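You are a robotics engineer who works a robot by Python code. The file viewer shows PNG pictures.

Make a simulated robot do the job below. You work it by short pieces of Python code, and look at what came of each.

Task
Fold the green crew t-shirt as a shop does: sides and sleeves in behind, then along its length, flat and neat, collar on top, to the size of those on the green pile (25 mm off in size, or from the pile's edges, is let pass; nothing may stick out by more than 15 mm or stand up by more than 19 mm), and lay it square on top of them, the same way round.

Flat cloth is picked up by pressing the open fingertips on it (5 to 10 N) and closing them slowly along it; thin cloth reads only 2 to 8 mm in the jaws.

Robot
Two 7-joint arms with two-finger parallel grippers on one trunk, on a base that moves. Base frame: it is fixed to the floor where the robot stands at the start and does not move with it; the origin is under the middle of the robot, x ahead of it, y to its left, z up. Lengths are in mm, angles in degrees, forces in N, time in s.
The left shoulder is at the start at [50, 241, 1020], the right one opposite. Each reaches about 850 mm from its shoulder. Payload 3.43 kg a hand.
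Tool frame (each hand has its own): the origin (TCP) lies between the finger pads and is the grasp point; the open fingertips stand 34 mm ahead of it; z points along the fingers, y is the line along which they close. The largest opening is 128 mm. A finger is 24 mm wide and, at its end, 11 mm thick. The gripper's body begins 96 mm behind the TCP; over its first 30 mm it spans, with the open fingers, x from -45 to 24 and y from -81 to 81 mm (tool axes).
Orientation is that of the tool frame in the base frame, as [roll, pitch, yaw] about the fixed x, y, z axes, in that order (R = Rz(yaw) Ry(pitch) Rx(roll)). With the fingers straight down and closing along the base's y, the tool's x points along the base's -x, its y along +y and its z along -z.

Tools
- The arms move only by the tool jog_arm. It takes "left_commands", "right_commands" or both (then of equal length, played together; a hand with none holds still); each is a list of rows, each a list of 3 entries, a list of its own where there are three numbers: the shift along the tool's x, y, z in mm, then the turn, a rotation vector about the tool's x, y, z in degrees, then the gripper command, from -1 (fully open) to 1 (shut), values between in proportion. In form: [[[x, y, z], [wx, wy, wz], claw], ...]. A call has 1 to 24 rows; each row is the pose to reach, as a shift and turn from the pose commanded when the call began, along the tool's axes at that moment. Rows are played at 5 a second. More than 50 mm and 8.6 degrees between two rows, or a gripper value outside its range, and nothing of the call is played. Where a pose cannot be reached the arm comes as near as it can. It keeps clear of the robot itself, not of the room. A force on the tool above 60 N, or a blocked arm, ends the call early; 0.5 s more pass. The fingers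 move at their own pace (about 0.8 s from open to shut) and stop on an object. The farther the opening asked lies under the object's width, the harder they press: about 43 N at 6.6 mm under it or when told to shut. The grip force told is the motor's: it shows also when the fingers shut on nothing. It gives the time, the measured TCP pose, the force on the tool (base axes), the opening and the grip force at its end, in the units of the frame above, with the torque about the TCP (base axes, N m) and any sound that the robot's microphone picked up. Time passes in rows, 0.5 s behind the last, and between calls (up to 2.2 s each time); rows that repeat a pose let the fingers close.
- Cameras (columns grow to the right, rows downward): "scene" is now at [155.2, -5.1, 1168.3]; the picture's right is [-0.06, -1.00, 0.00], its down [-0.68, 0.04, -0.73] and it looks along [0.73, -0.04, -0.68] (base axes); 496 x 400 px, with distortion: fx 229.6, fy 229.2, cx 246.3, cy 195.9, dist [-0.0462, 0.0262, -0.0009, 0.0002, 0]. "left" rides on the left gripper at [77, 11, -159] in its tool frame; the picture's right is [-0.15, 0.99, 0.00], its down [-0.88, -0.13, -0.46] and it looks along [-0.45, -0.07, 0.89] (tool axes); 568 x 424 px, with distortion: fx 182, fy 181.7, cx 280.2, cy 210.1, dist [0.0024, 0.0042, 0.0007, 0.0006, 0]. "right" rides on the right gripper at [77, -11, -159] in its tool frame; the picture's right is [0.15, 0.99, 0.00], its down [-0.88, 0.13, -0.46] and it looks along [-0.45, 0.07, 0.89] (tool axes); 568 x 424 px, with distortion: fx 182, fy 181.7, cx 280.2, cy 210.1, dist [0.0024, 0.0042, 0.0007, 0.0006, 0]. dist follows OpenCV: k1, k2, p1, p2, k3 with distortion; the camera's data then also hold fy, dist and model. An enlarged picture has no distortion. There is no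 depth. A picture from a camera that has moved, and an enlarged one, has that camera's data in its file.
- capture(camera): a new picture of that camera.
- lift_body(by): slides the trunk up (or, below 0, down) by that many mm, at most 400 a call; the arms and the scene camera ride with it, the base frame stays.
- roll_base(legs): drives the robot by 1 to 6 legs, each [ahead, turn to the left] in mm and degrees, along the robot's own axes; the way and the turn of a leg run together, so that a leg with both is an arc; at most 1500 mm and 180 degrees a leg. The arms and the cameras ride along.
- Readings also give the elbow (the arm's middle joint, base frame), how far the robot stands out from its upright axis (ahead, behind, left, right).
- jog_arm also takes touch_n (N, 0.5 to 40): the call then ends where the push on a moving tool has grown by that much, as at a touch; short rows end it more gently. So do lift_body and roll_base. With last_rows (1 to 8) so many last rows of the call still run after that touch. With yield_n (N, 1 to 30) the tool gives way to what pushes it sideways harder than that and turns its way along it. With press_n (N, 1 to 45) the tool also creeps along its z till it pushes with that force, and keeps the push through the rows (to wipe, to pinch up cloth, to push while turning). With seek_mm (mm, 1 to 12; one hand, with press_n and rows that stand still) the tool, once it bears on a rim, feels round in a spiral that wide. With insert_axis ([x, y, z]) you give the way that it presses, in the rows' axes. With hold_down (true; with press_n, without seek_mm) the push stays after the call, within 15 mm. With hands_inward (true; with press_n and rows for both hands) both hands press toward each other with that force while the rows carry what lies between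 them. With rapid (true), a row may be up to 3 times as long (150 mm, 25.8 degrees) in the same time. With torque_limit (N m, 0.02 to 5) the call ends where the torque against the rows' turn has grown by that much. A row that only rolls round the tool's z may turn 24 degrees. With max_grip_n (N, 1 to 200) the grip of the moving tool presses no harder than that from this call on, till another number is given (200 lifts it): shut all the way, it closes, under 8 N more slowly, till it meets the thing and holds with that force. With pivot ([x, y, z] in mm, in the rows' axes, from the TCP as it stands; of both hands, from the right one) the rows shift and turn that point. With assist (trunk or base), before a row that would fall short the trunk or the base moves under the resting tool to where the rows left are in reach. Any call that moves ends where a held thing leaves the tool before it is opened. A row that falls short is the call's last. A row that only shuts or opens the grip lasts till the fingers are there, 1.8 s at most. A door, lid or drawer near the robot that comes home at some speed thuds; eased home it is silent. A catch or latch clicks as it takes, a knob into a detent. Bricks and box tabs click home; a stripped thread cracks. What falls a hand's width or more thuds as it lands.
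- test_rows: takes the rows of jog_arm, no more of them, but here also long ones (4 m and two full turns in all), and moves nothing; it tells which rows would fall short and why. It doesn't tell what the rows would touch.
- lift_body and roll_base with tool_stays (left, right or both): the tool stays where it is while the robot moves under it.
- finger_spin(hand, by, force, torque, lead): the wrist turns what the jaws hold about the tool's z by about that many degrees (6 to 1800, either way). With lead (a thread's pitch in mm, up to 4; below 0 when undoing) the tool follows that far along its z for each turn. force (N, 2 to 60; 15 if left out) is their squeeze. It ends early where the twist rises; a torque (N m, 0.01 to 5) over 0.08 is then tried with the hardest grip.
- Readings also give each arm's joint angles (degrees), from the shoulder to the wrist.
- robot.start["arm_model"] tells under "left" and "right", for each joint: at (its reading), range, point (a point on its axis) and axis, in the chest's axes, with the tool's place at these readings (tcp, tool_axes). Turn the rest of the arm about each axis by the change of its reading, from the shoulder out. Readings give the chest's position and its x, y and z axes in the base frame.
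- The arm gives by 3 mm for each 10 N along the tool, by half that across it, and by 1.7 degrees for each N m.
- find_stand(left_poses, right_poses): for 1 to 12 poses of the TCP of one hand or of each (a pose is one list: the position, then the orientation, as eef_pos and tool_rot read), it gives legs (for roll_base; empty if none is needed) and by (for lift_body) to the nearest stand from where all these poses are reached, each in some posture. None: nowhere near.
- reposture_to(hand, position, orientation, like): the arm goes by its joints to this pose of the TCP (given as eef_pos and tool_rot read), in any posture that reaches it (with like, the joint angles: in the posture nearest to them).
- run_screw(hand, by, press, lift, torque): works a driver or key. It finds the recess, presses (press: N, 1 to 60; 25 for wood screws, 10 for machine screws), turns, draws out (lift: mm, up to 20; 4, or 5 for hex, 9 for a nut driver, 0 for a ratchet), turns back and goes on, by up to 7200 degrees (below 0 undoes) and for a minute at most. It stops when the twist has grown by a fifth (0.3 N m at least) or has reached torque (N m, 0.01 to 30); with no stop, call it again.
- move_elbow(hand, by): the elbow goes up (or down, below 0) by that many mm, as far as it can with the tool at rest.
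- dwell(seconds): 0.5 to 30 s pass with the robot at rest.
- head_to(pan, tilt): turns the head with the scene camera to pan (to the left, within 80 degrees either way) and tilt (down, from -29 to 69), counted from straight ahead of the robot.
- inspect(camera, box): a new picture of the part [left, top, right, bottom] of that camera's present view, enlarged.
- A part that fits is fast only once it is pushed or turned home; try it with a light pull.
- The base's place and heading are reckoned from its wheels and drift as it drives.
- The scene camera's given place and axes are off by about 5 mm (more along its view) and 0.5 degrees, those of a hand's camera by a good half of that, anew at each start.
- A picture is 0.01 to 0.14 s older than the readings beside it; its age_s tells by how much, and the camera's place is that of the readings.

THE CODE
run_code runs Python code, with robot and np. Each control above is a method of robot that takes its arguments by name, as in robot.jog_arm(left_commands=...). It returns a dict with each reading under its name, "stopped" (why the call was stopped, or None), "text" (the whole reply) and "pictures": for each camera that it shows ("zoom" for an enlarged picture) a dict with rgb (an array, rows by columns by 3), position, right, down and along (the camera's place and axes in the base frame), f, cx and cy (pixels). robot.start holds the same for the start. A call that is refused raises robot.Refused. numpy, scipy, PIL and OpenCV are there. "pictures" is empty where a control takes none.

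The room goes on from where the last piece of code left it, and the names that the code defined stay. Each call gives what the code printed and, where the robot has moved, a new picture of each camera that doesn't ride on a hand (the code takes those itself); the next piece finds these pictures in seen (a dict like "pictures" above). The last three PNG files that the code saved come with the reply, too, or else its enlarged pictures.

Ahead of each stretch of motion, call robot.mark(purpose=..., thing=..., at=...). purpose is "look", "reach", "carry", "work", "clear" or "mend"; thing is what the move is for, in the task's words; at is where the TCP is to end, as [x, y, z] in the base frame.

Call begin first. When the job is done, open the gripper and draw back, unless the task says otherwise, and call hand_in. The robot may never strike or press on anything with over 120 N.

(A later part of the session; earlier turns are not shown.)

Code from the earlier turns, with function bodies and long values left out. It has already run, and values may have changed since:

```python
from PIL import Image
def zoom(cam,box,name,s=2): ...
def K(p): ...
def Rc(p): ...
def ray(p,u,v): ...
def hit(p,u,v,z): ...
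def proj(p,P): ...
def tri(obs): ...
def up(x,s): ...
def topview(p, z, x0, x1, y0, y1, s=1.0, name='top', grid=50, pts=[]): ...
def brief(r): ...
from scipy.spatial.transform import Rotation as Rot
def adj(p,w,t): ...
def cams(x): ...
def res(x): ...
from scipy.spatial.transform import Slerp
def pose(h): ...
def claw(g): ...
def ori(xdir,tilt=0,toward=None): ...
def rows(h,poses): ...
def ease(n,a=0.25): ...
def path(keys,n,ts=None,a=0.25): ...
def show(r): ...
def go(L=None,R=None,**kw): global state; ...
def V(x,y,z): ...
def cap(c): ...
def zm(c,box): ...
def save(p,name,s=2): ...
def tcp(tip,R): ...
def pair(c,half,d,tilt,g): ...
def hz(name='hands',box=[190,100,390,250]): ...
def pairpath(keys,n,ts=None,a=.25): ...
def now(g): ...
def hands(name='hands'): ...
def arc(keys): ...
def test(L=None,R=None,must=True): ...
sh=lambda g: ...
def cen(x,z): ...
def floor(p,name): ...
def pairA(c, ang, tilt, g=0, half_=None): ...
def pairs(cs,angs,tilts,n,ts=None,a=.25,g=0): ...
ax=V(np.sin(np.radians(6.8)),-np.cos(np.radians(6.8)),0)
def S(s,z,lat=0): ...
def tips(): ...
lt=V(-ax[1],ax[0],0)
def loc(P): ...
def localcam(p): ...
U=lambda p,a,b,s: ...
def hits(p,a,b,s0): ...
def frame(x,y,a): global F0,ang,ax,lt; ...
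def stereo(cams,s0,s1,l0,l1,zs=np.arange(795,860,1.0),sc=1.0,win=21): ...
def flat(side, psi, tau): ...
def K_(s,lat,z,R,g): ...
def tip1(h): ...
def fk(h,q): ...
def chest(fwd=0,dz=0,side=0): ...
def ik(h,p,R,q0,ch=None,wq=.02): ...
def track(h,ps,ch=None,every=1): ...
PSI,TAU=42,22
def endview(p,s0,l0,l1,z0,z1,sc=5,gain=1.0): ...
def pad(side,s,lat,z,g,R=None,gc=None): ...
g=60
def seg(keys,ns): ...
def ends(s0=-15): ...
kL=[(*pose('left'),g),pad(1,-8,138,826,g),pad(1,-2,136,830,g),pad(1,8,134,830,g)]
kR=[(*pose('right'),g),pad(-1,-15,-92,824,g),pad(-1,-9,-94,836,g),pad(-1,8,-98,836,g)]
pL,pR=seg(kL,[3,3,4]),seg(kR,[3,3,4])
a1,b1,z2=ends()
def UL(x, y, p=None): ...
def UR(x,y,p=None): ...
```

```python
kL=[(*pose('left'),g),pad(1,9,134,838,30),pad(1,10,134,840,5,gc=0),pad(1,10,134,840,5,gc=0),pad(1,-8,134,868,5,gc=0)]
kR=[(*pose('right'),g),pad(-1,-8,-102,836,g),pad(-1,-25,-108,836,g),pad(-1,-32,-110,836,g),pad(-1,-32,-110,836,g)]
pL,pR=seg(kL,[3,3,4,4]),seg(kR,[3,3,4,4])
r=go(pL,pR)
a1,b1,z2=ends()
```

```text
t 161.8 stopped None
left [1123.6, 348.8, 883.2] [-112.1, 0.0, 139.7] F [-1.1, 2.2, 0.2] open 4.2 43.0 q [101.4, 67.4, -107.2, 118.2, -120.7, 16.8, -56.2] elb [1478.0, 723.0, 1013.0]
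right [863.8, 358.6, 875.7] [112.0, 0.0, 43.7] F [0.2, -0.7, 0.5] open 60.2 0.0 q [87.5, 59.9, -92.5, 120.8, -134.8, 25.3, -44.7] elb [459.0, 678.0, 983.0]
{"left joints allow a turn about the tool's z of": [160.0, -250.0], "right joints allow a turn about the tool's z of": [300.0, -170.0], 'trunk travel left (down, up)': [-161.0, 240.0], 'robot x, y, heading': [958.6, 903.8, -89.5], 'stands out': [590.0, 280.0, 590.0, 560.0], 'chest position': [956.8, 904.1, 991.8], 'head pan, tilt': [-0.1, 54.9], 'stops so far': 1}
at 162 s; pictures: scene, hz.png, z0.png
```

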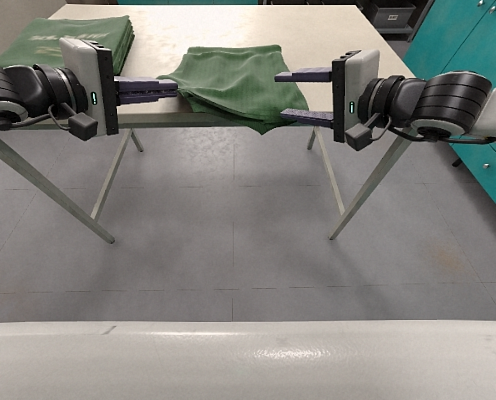

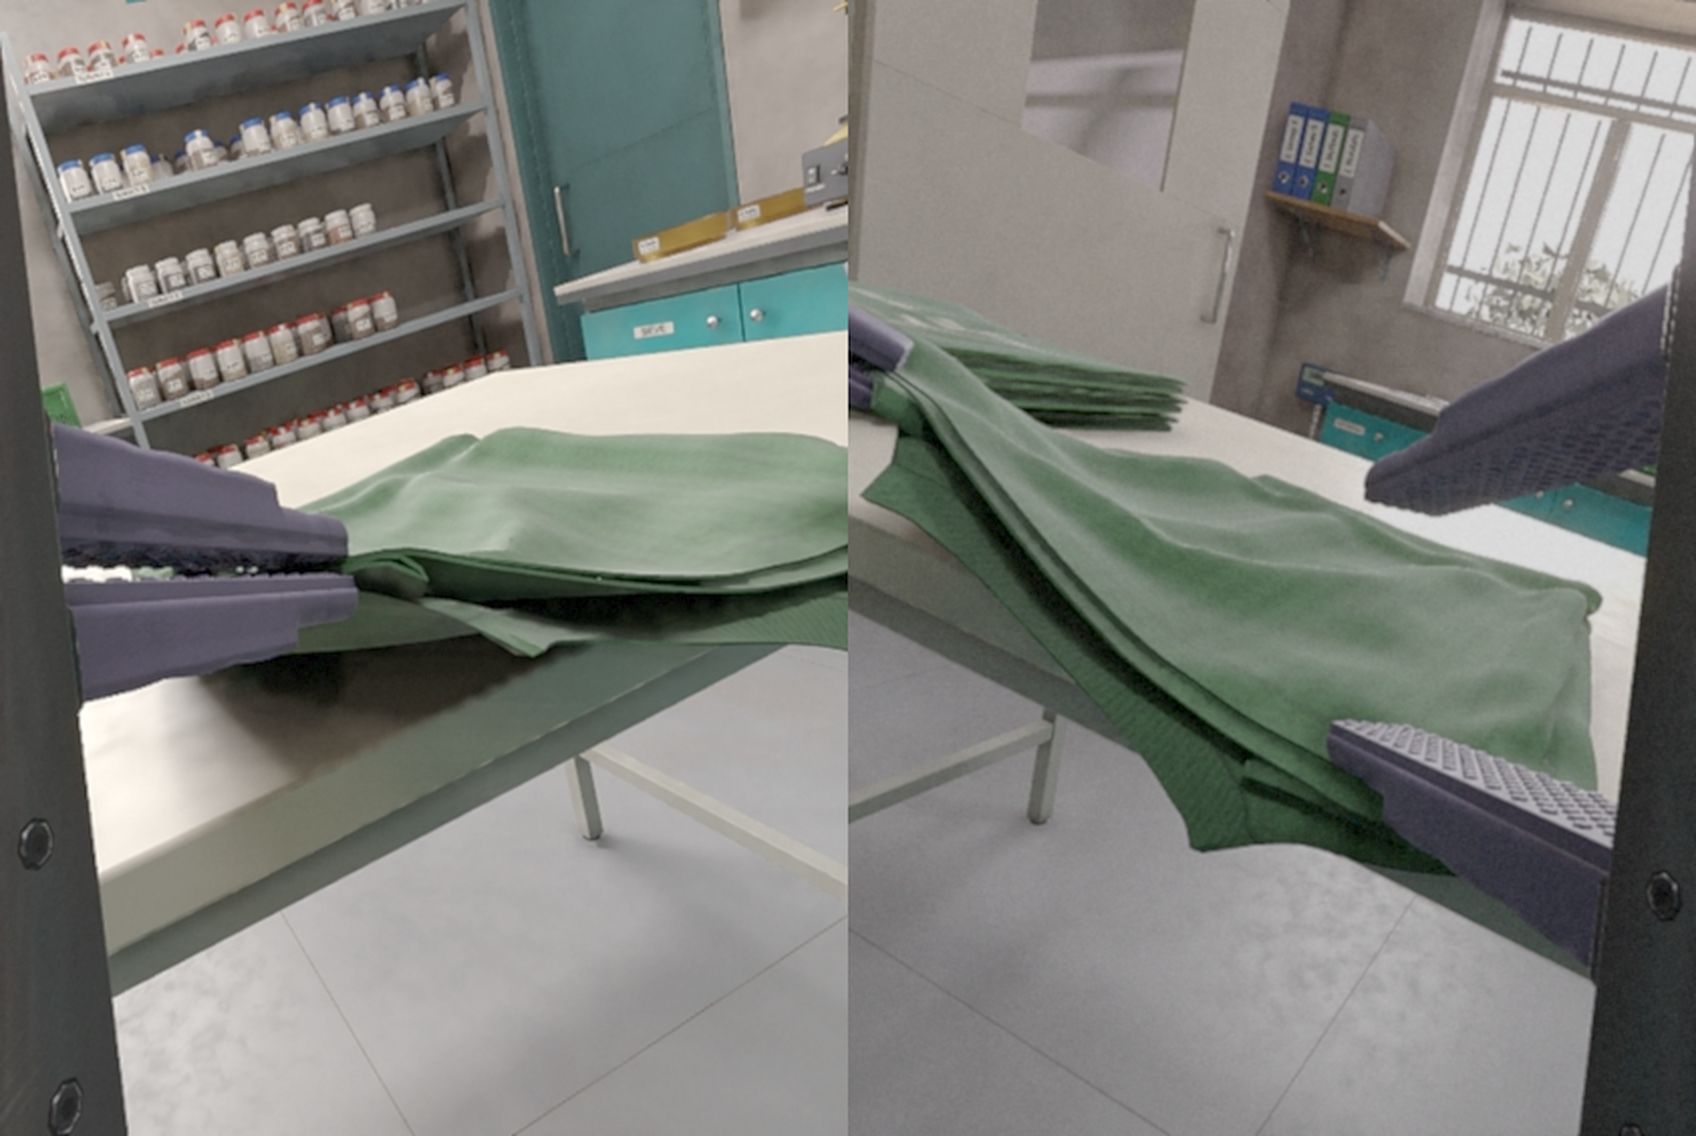

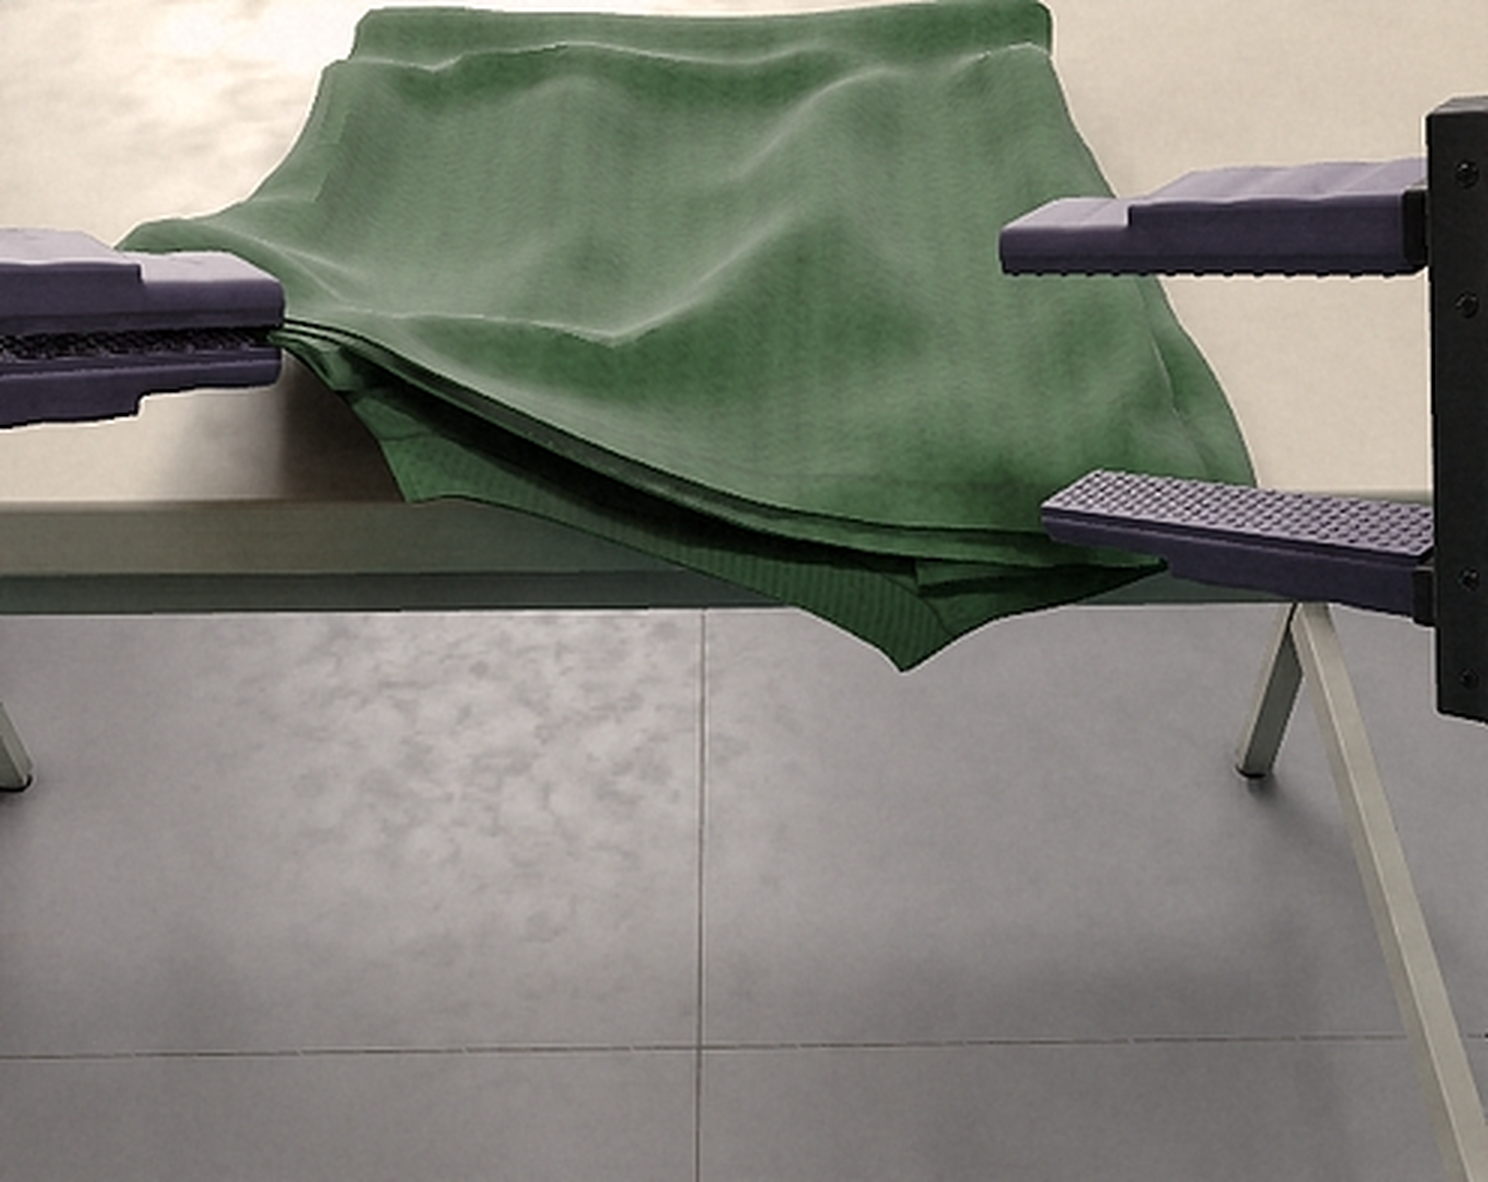

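```python
a2=zm('left',[200,0,400,230]);b2=zm('right',[220,0,420,240])
Image.fromarray(np.vstack([endview(q,-25,-160,160,770,880,4,1.7) for q in(a2,b2,z2)])).save('end.png')
for n,o in dict(flapR=[U(z2,917,560,3),UR(1246,762)],tipR=[U(z2,903,671,3),UR(1198,850)],tipL=[U(z2,408,502,3),UL(540,655),UR(863,496)],flapL=[U(z2,335,388,3),UL(425,592),UR(905,428)]).items():
    P,e=tri(o);print(n,loc(P),np.round(e,1))
```

```text
flapR [-25.2 -60.  795.1] [1.1 1.1]
tipR [-37.9 -57.  764.4] [0.4 0.4]
tipL [-52.9  83.5 838.6] [1.7 1.1 1.1]
flapL [-30.1 100.5 858. ] [3.4 2.2 2.2]
at 162 s; pictures: end.png
```

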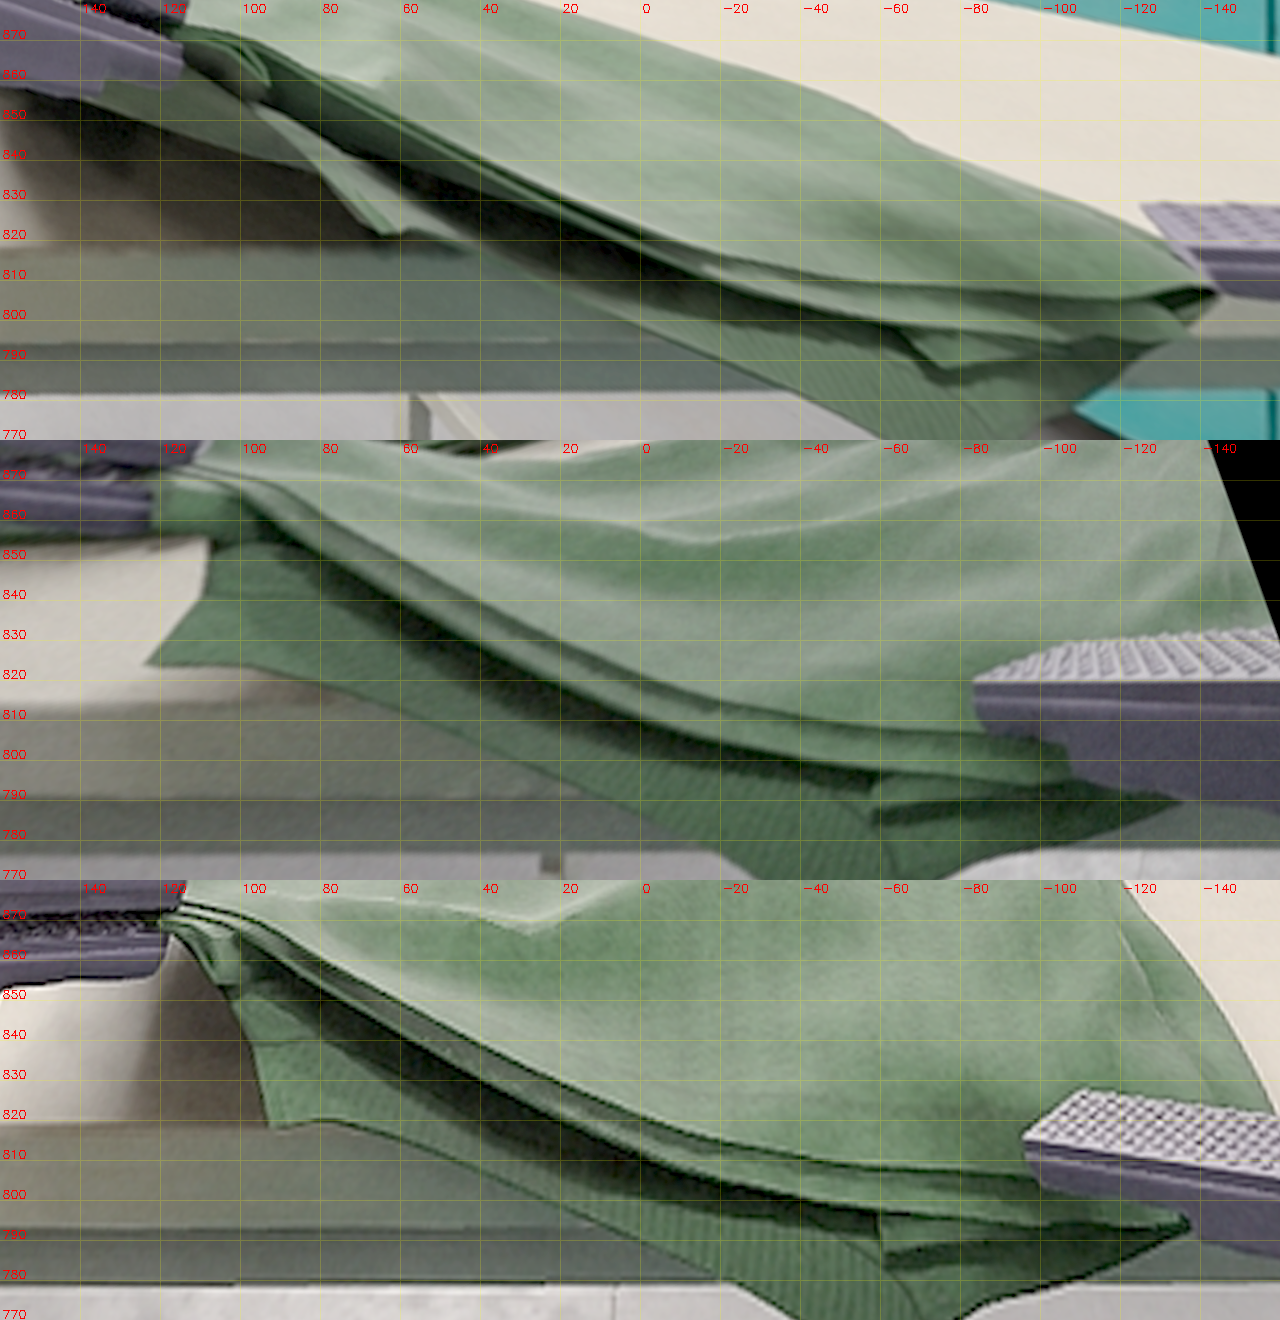

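```python
a1,b1,z2=ends()
sc=cap('scene'); save(sc,'sc.png',2)
```

```text
at 162 s; pictures: hz.png, z0.png, sc.png.png
```

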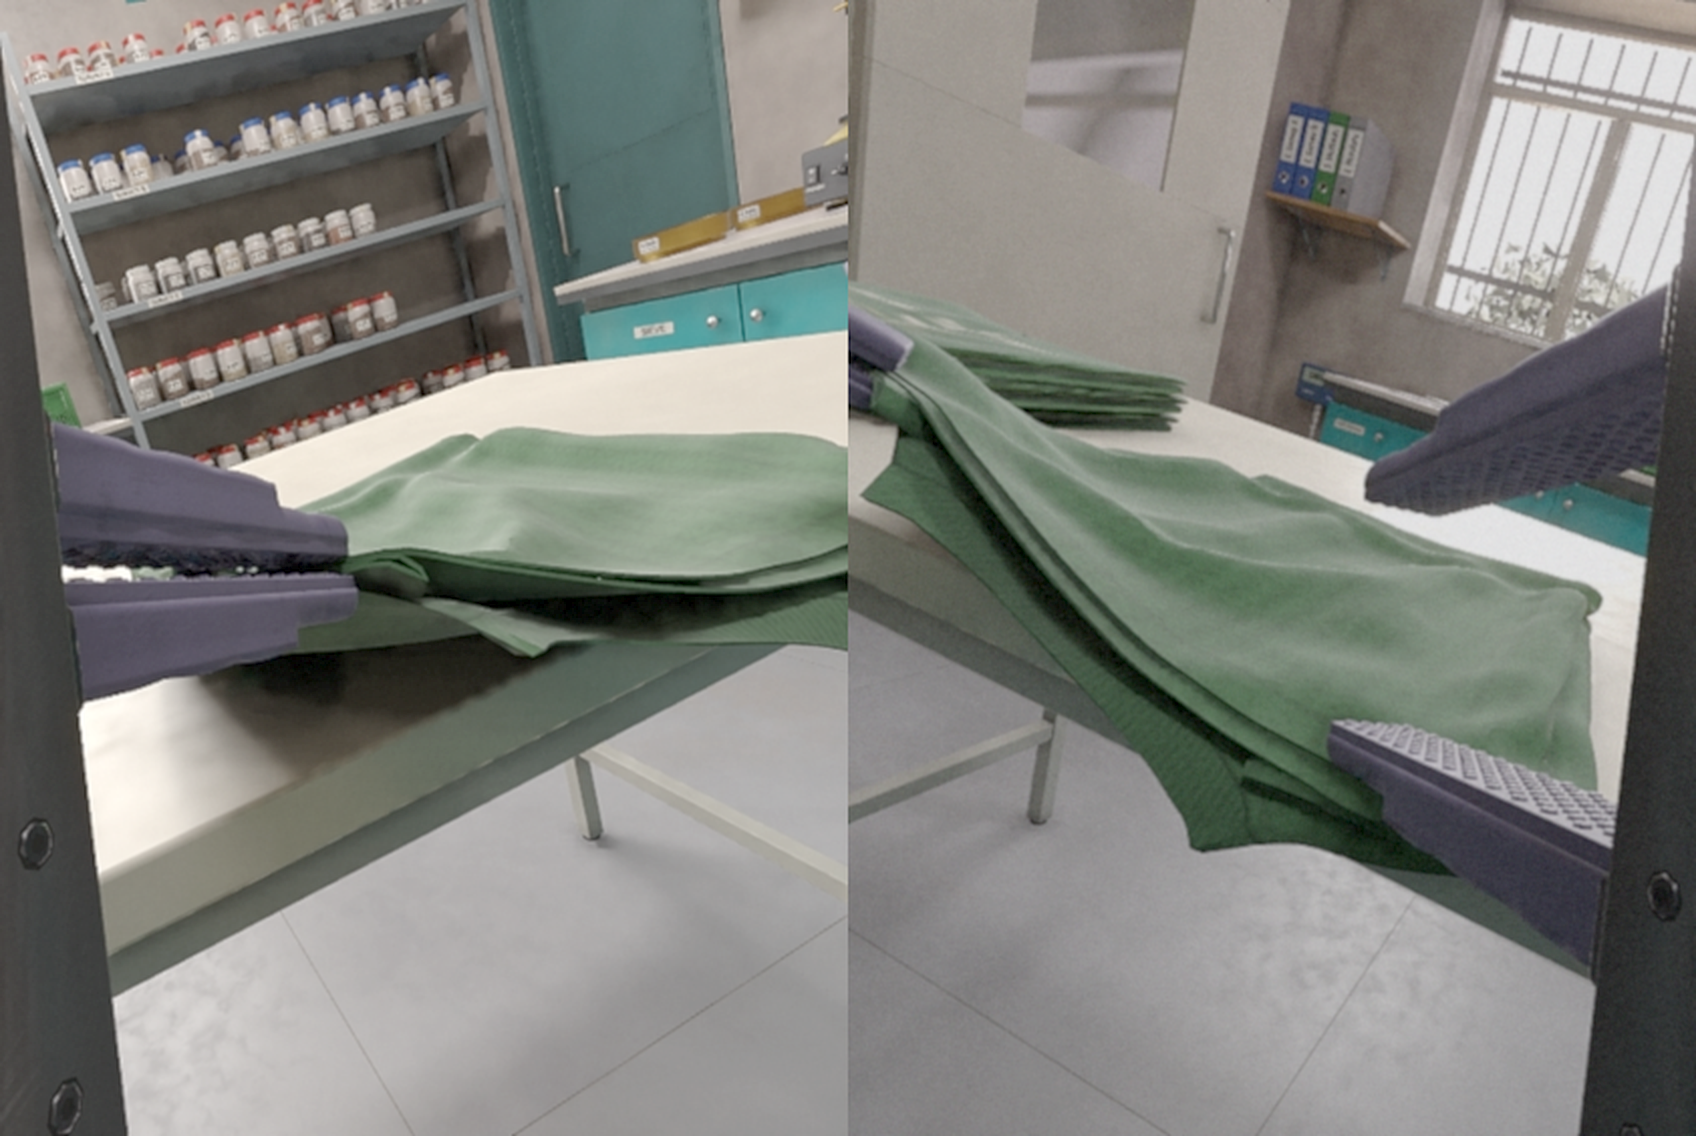

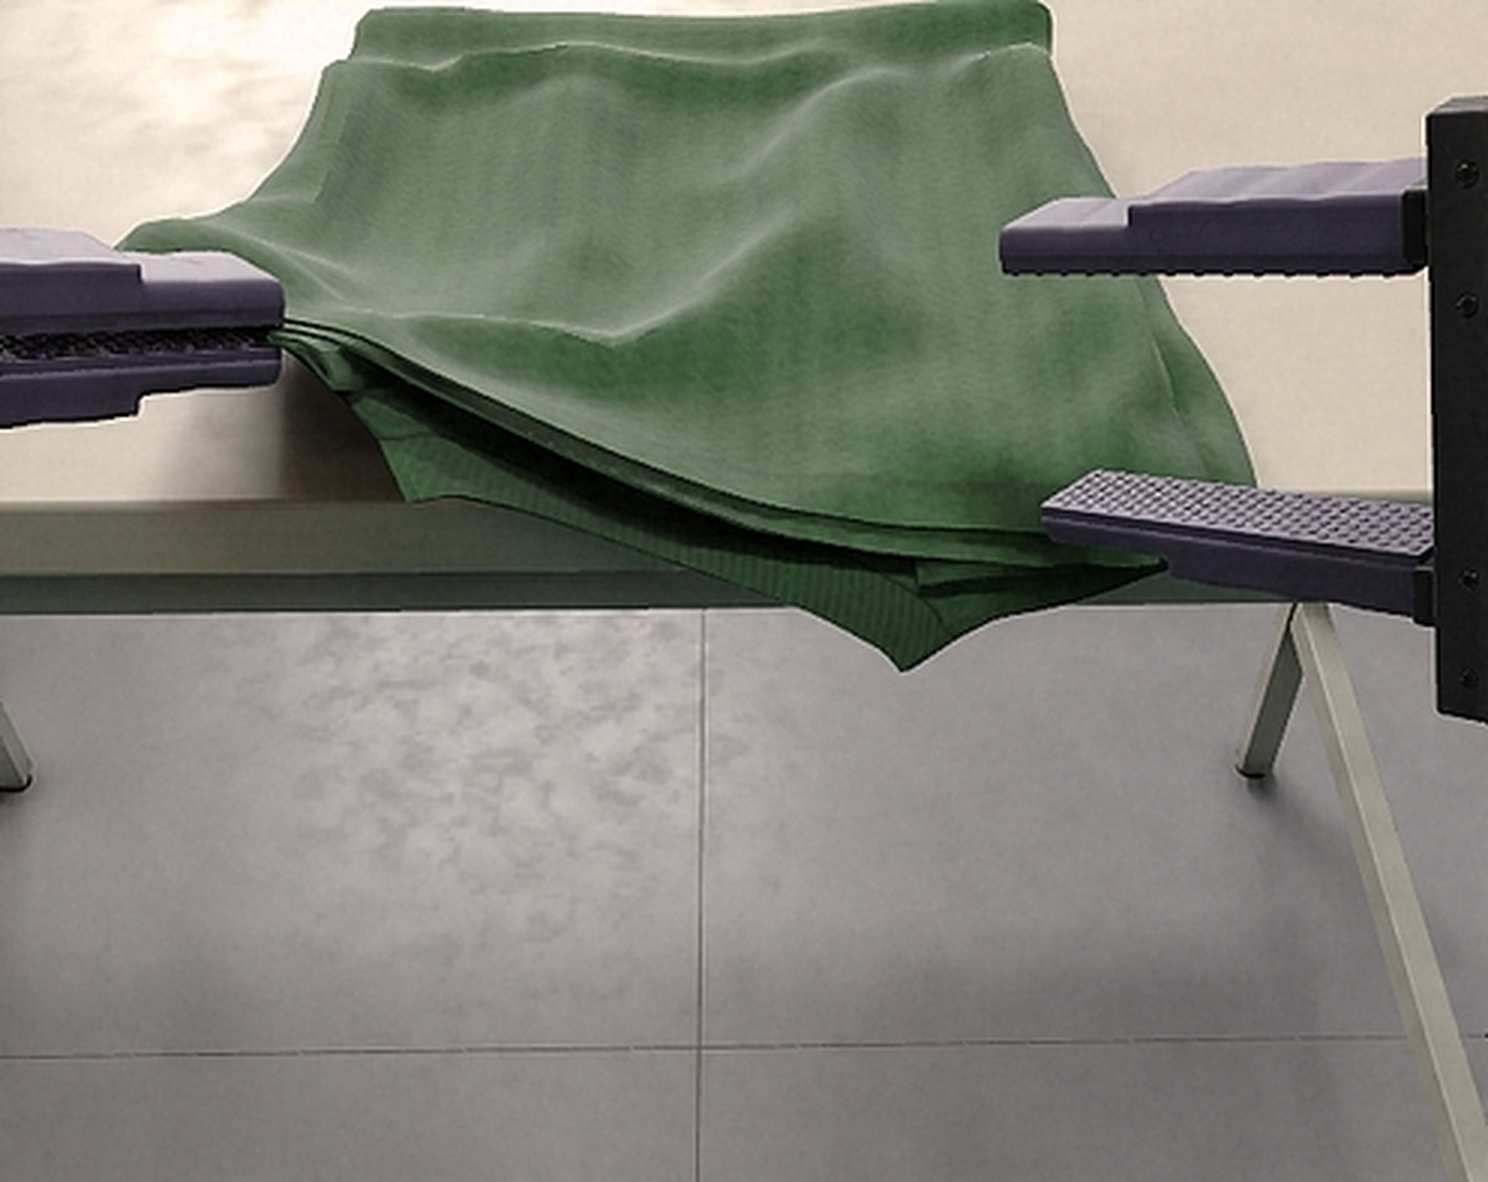

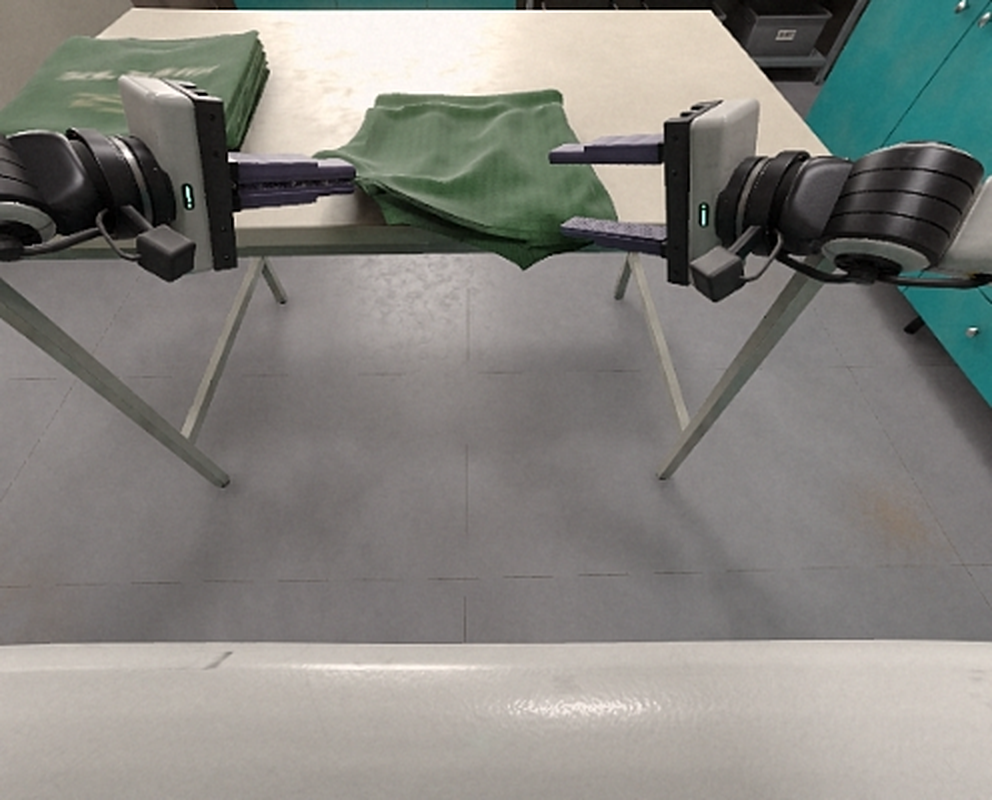

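```python
a2=zm('left',[215,130,285,270]);b2=zm('right',[270,50,370,190]);z3=zm('scene',[170,90,280,145])
ims=[endview(p,-25,-80,140,780,880,6,1.8) for p in (a1,b1,z3)]
Image.fromarray(np.vstack(ims)).save('ev.png')
for n,p in(('l',a1),('r',b1),('s',z3)): print(n,loc(p['position']))
```

```text
l [-202.6  187.3  933.6]
r [-219.3 -159.5  925.9]
s [-456.4  -11.7 1127.4]
at 162 s; pictures: ev.png
```

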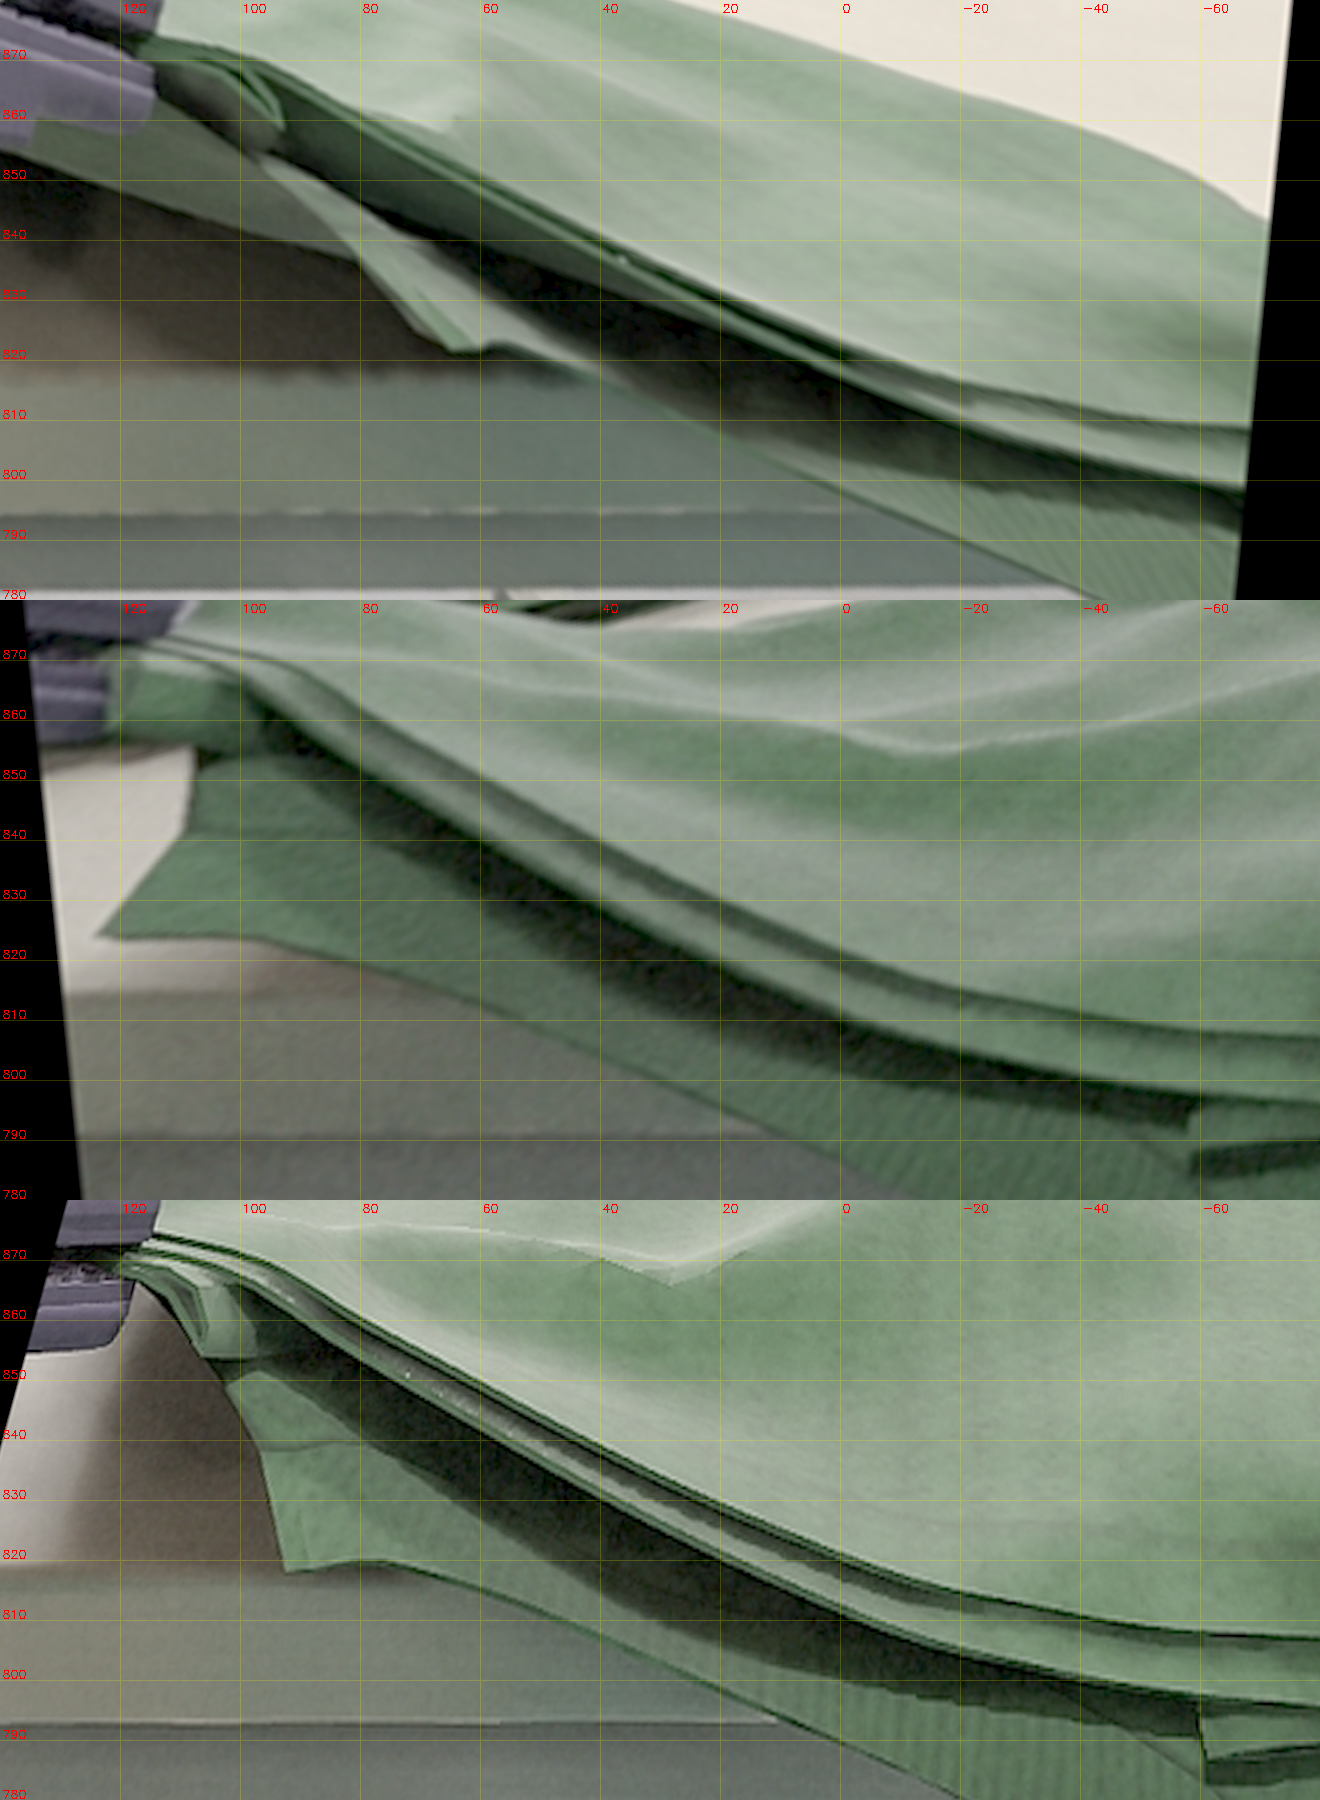

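```python
def W(v): return v[0]*ax+v[1]*lt+V(0,0,v[2])
def slopeR(side,psi,fs,fl):
    p=np.radians(psi);d=np.array([np.cos(p),-side*np.sin(p)]);z=W([d[0],d[1],fs*d[0]+fl*d[1]]);z/=np.linalg.norm(z)
    n=W([-fs,-fl,1]);n/=np.linalg.norm(n);y=-side*n
    return Rot.from_matrix(np.array([np.cross(y,z),y,z]).T)
RS=slopeR(-1,32,-.38,.42)
def pl(s,lat,off=4): return 835.5-off-.38*(s+33)+.44*(lat-38)
p0=(*pose('right'),60)
kA=pad(-1,-48,22,pl(-48,22),36,RS)
kB=pad(-1,-2,36,pl(-2,36),36,RS)
mid=pad(-1,-58,-40,836,44,Slerp([0,1],Rot.concatenate([p0[1],RS]))(.5))
RR=path([p0,mid,kA],9)
test(R=RR+path([kA,kB],5))
robot.mark(purpose='mend',thing='hem of the green t-shirt',at=[float(v) for v in kB[0]])
go(R=RR);a1,b1,z2=ends()
```

```text
right hand would fall short: row 7, 8, 9, 10, 11, 12, 13, 14 (row 7: the arm would meet the robot's body; short by 4.0 mm and 1.0 degrees; another posture of the arm reaches the last pose; with assist the robot looks for a place from which the rows are in reach)
Traceback (most recent call last):
  File "code61", line 13, in <module>
    test(R=RR+path([kA,kB],5))
    ~~~~^^^^^^^^^^^^^^^^^^^^^^
  File "code17", line 7, in test
    if must and 'short' in t: raise SystemExit('not in reach')
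                              ^^^^^^^^^^^^^^^^^^^^^^^^^^^^^^^^
SystemExit: not in reach
at 162 s; pictures: scene
```

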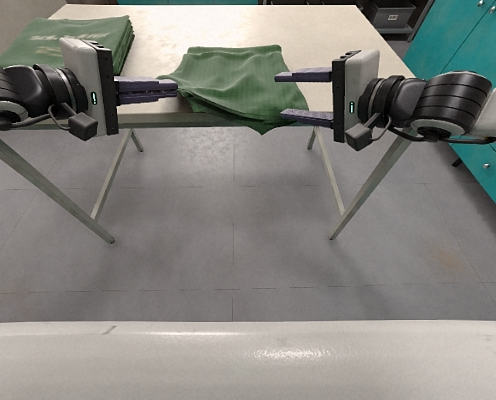

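```python
for psi,fs,fl in[(42,-.38,.42),(50,-.38,.42),(42,-.45,.25),(50,-.5,.3),(58,-.38,.42),(35,-.45,.2)]:
    RS=slopeR(-1,psi,fs,fl)
    kA=pad(-1,-48,22,pl(-48,22),36,RS);kB=pad(-1,-2,36,pl(-2,36),36,RS)
    mid=pad(-1,-58,-40,836,44,Slerp([0,1],Rot.concatenate([p0[1],RS]))(.5))
    RR=path([p0,mid,kA],9);print(psi,fs,fl,end=' ')
    test(R=RR+path([kA,kB],5),must=False)
```

```text
42 -0.38 0.42 every row is in reach
50 -0.38 0.42 every row is in reach
42 -0.45 0.25 every row is in reach
50 -0.5 0.3 every row is in reach
58 -0.38 0.42 every row is in reach
35 -0.45 0.2 right hand would fall short: row 8, 9, 10, 11, 12, 13, 14 (row 8: joint 5 at its end (1 is at the shoulder); short by 9.0 mm and 2.0 degrees; another posture of the arm reaches the last pose; with assist the robot looks for a place from which the rows are in reach)
at 162 s; pictures: scene
```

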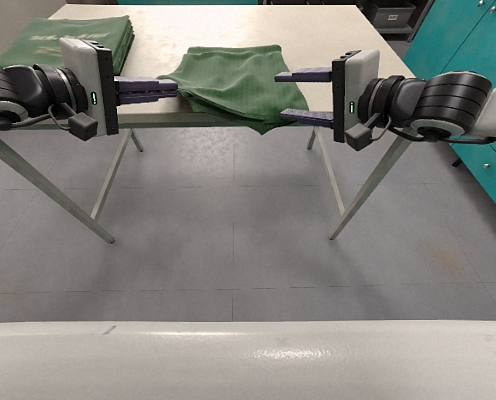

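```python
RS=slopeR(-1,42,-.40,.40)
kA=pad(-1,-46,18,pl(-46,18),36,RS);kB=pad(-1,-2,36,pl(-2,36),36,RS)
mid=pad(-1,-55,-45,836,44,Slerp([0,1],Rot.concatenate([p0[1],RS]))(.5))
RR=path([p0,mid,kA],8)
test(R=RR+path([kA,kB],5))
robot.mark(purpose='mend',thing='hem of the green t-shirt',at=[float(v) for v in kB[0]])
go(R=RR);a1,b1,z2=ends()
```

```text
every row is in reach
t 163.9 stopped None
left [1123.6, 348.7, 883.0] [-112.1, -0.1, 139.7] F [-0.7, 3.7, 0.0] open 4.2 42.8 q [102.0, 67.4, -107.4, 118.2, -119.9, 16.9, -56.6] elb [1478.0, 724.0, 1012.0]
right [974.5, 377.8, 850.3] [92.4, -29.4, 42.3] F [-1.6, -0.8, 0.2] open 36.6 0.1 q [24.9, 25.6, -40.8, 119.1, -162.7, 31.0, -40.5] elb [595.0, 717.0, 737.0]
{"right joints allow a turn about the tool's z of": [90.0, -130.0], 'trunk travel left (down, up)': [-161.0, 240.0], 'robot x, y, heading': [958.6, 903.8, -89.5], 'stands out': [590.0, 280.0, 590.0, 430.0], 'chest position': [956.8, 904.2, 989.2], 'head pan, tilt': [-0.1, 54.9], 'stops so far': 1}
at 164 s; pictures: scene, hz.png, z0.png
```

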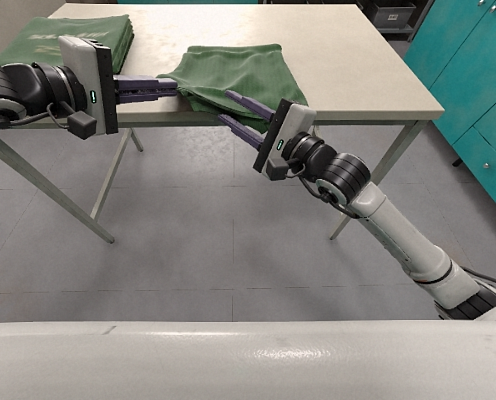

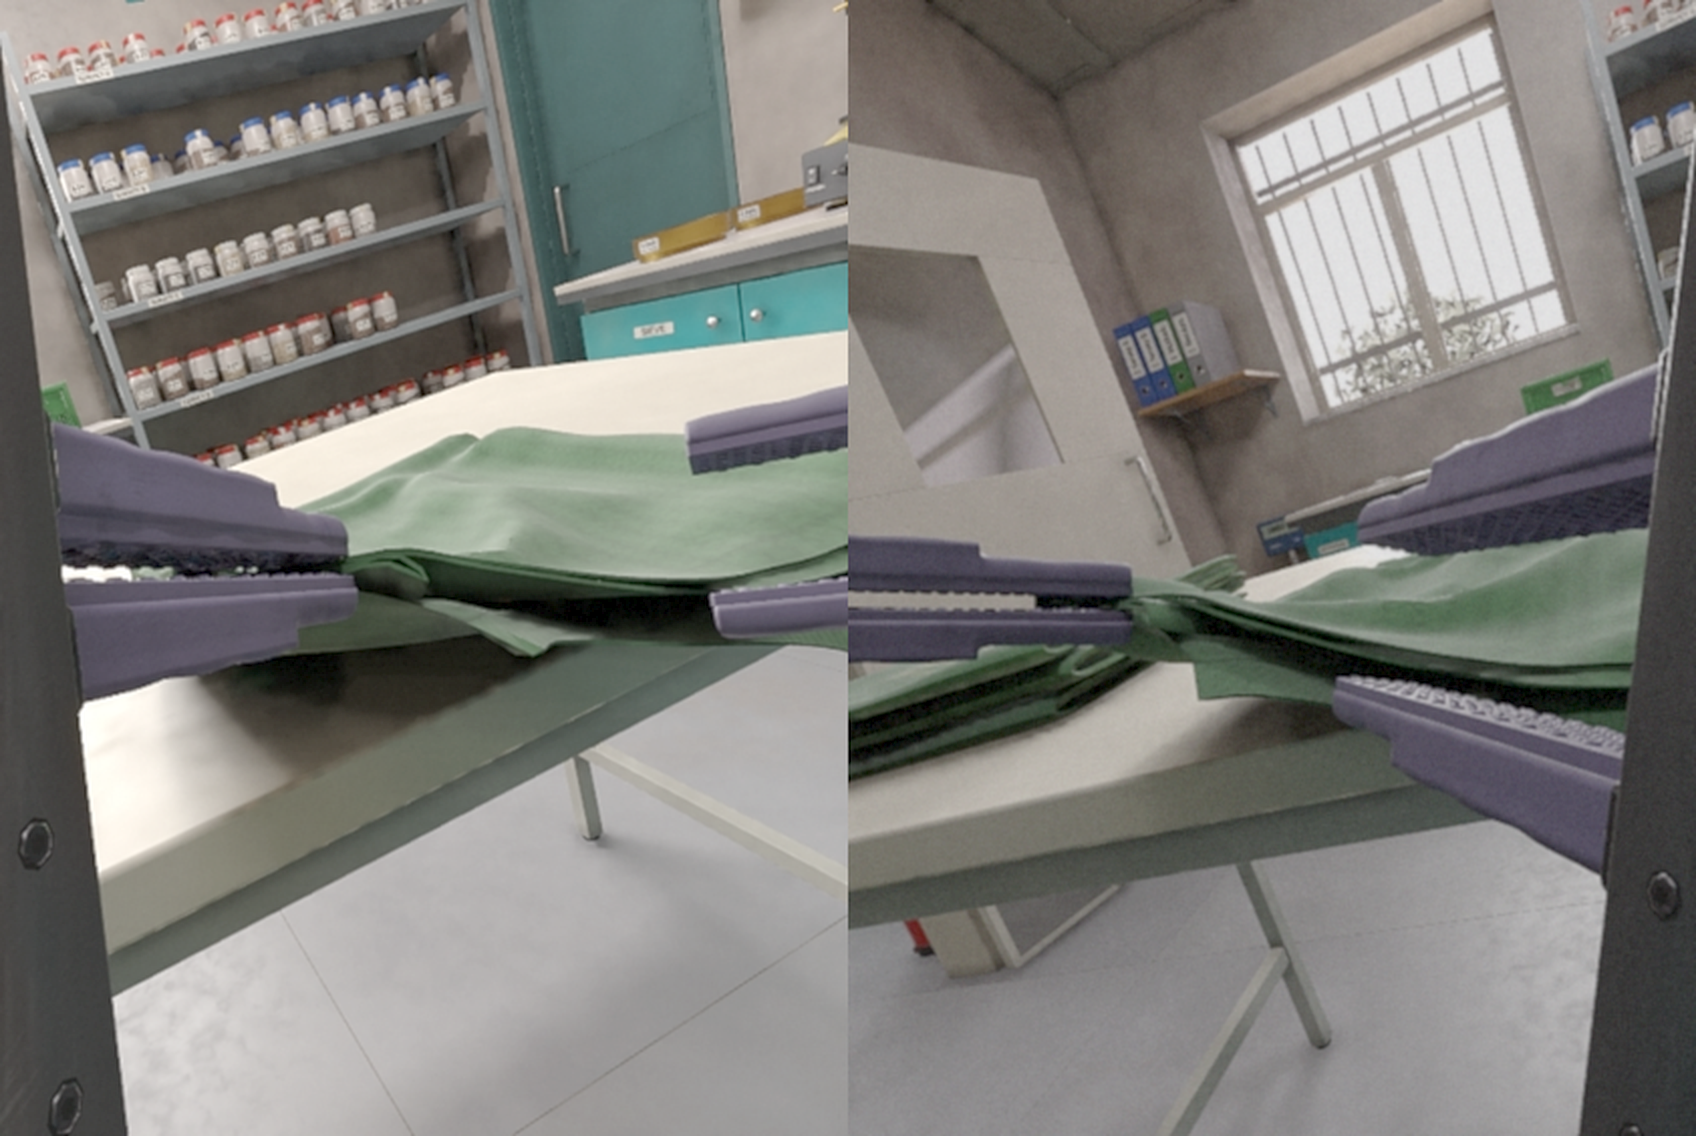

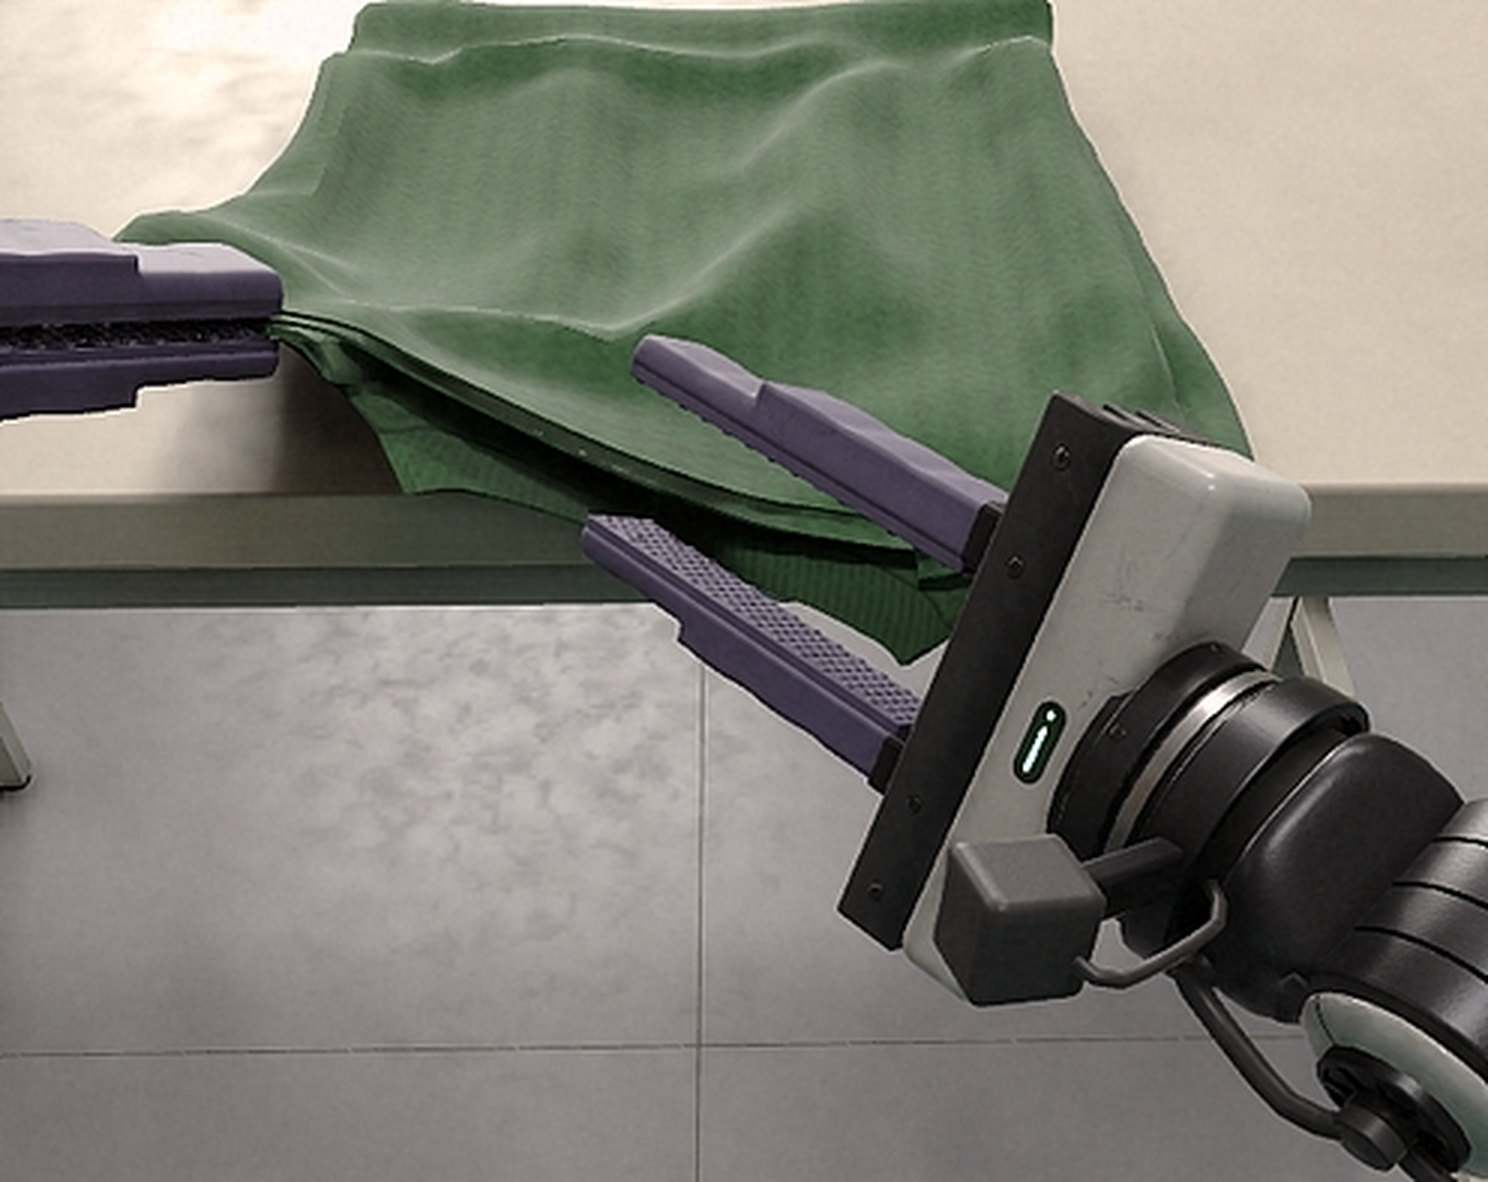

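```python
kB=pad(-1,2,38,pl(2,38,3),36,RS)
RR=path([kA,kB],6);test(R=RR)
go(R=RR);a1,b1,z2=ends()
```

```text
every row is in reach
t 165.4 stopped None
left [1123.6, 348.6, 883.0] [-112.1, -0.1, 139.7] F [-0.9, 2.4, -0.2] open 4.2 43.2 q [102.0, 67.4, -107.4, 118.2, -119.9, 16.9, -56.6] elb [1478.0, 724.0, 1012.0]
right [996.2, 330.8, 842.3] [91.7, -29.4, 42.4] F [-2.2, -0.5, 1.0] open 36.6 0.0 q [27.3, 16.5, -37.9, 107.1, -154.9, 28.3, -53.9] elb [641.0, 700.0, 729.0]
{"right joints allow a turn about the tool's z of": [70.0, -130.0], 'trunk travel left (down, up)': [-161.0, 240.0], 'robot x, y, heading': [958.6, 903.8, -89.5], 'stands out': [620.0, 280.0, 590.0, 380.0], 'chest position': [956.8, 904.1, 989.3], 'head pan, tilt': [-0.1, 54.9], 'stops so far': 1}
at 166 s; pictures: scene, hz.png, z0.png
```

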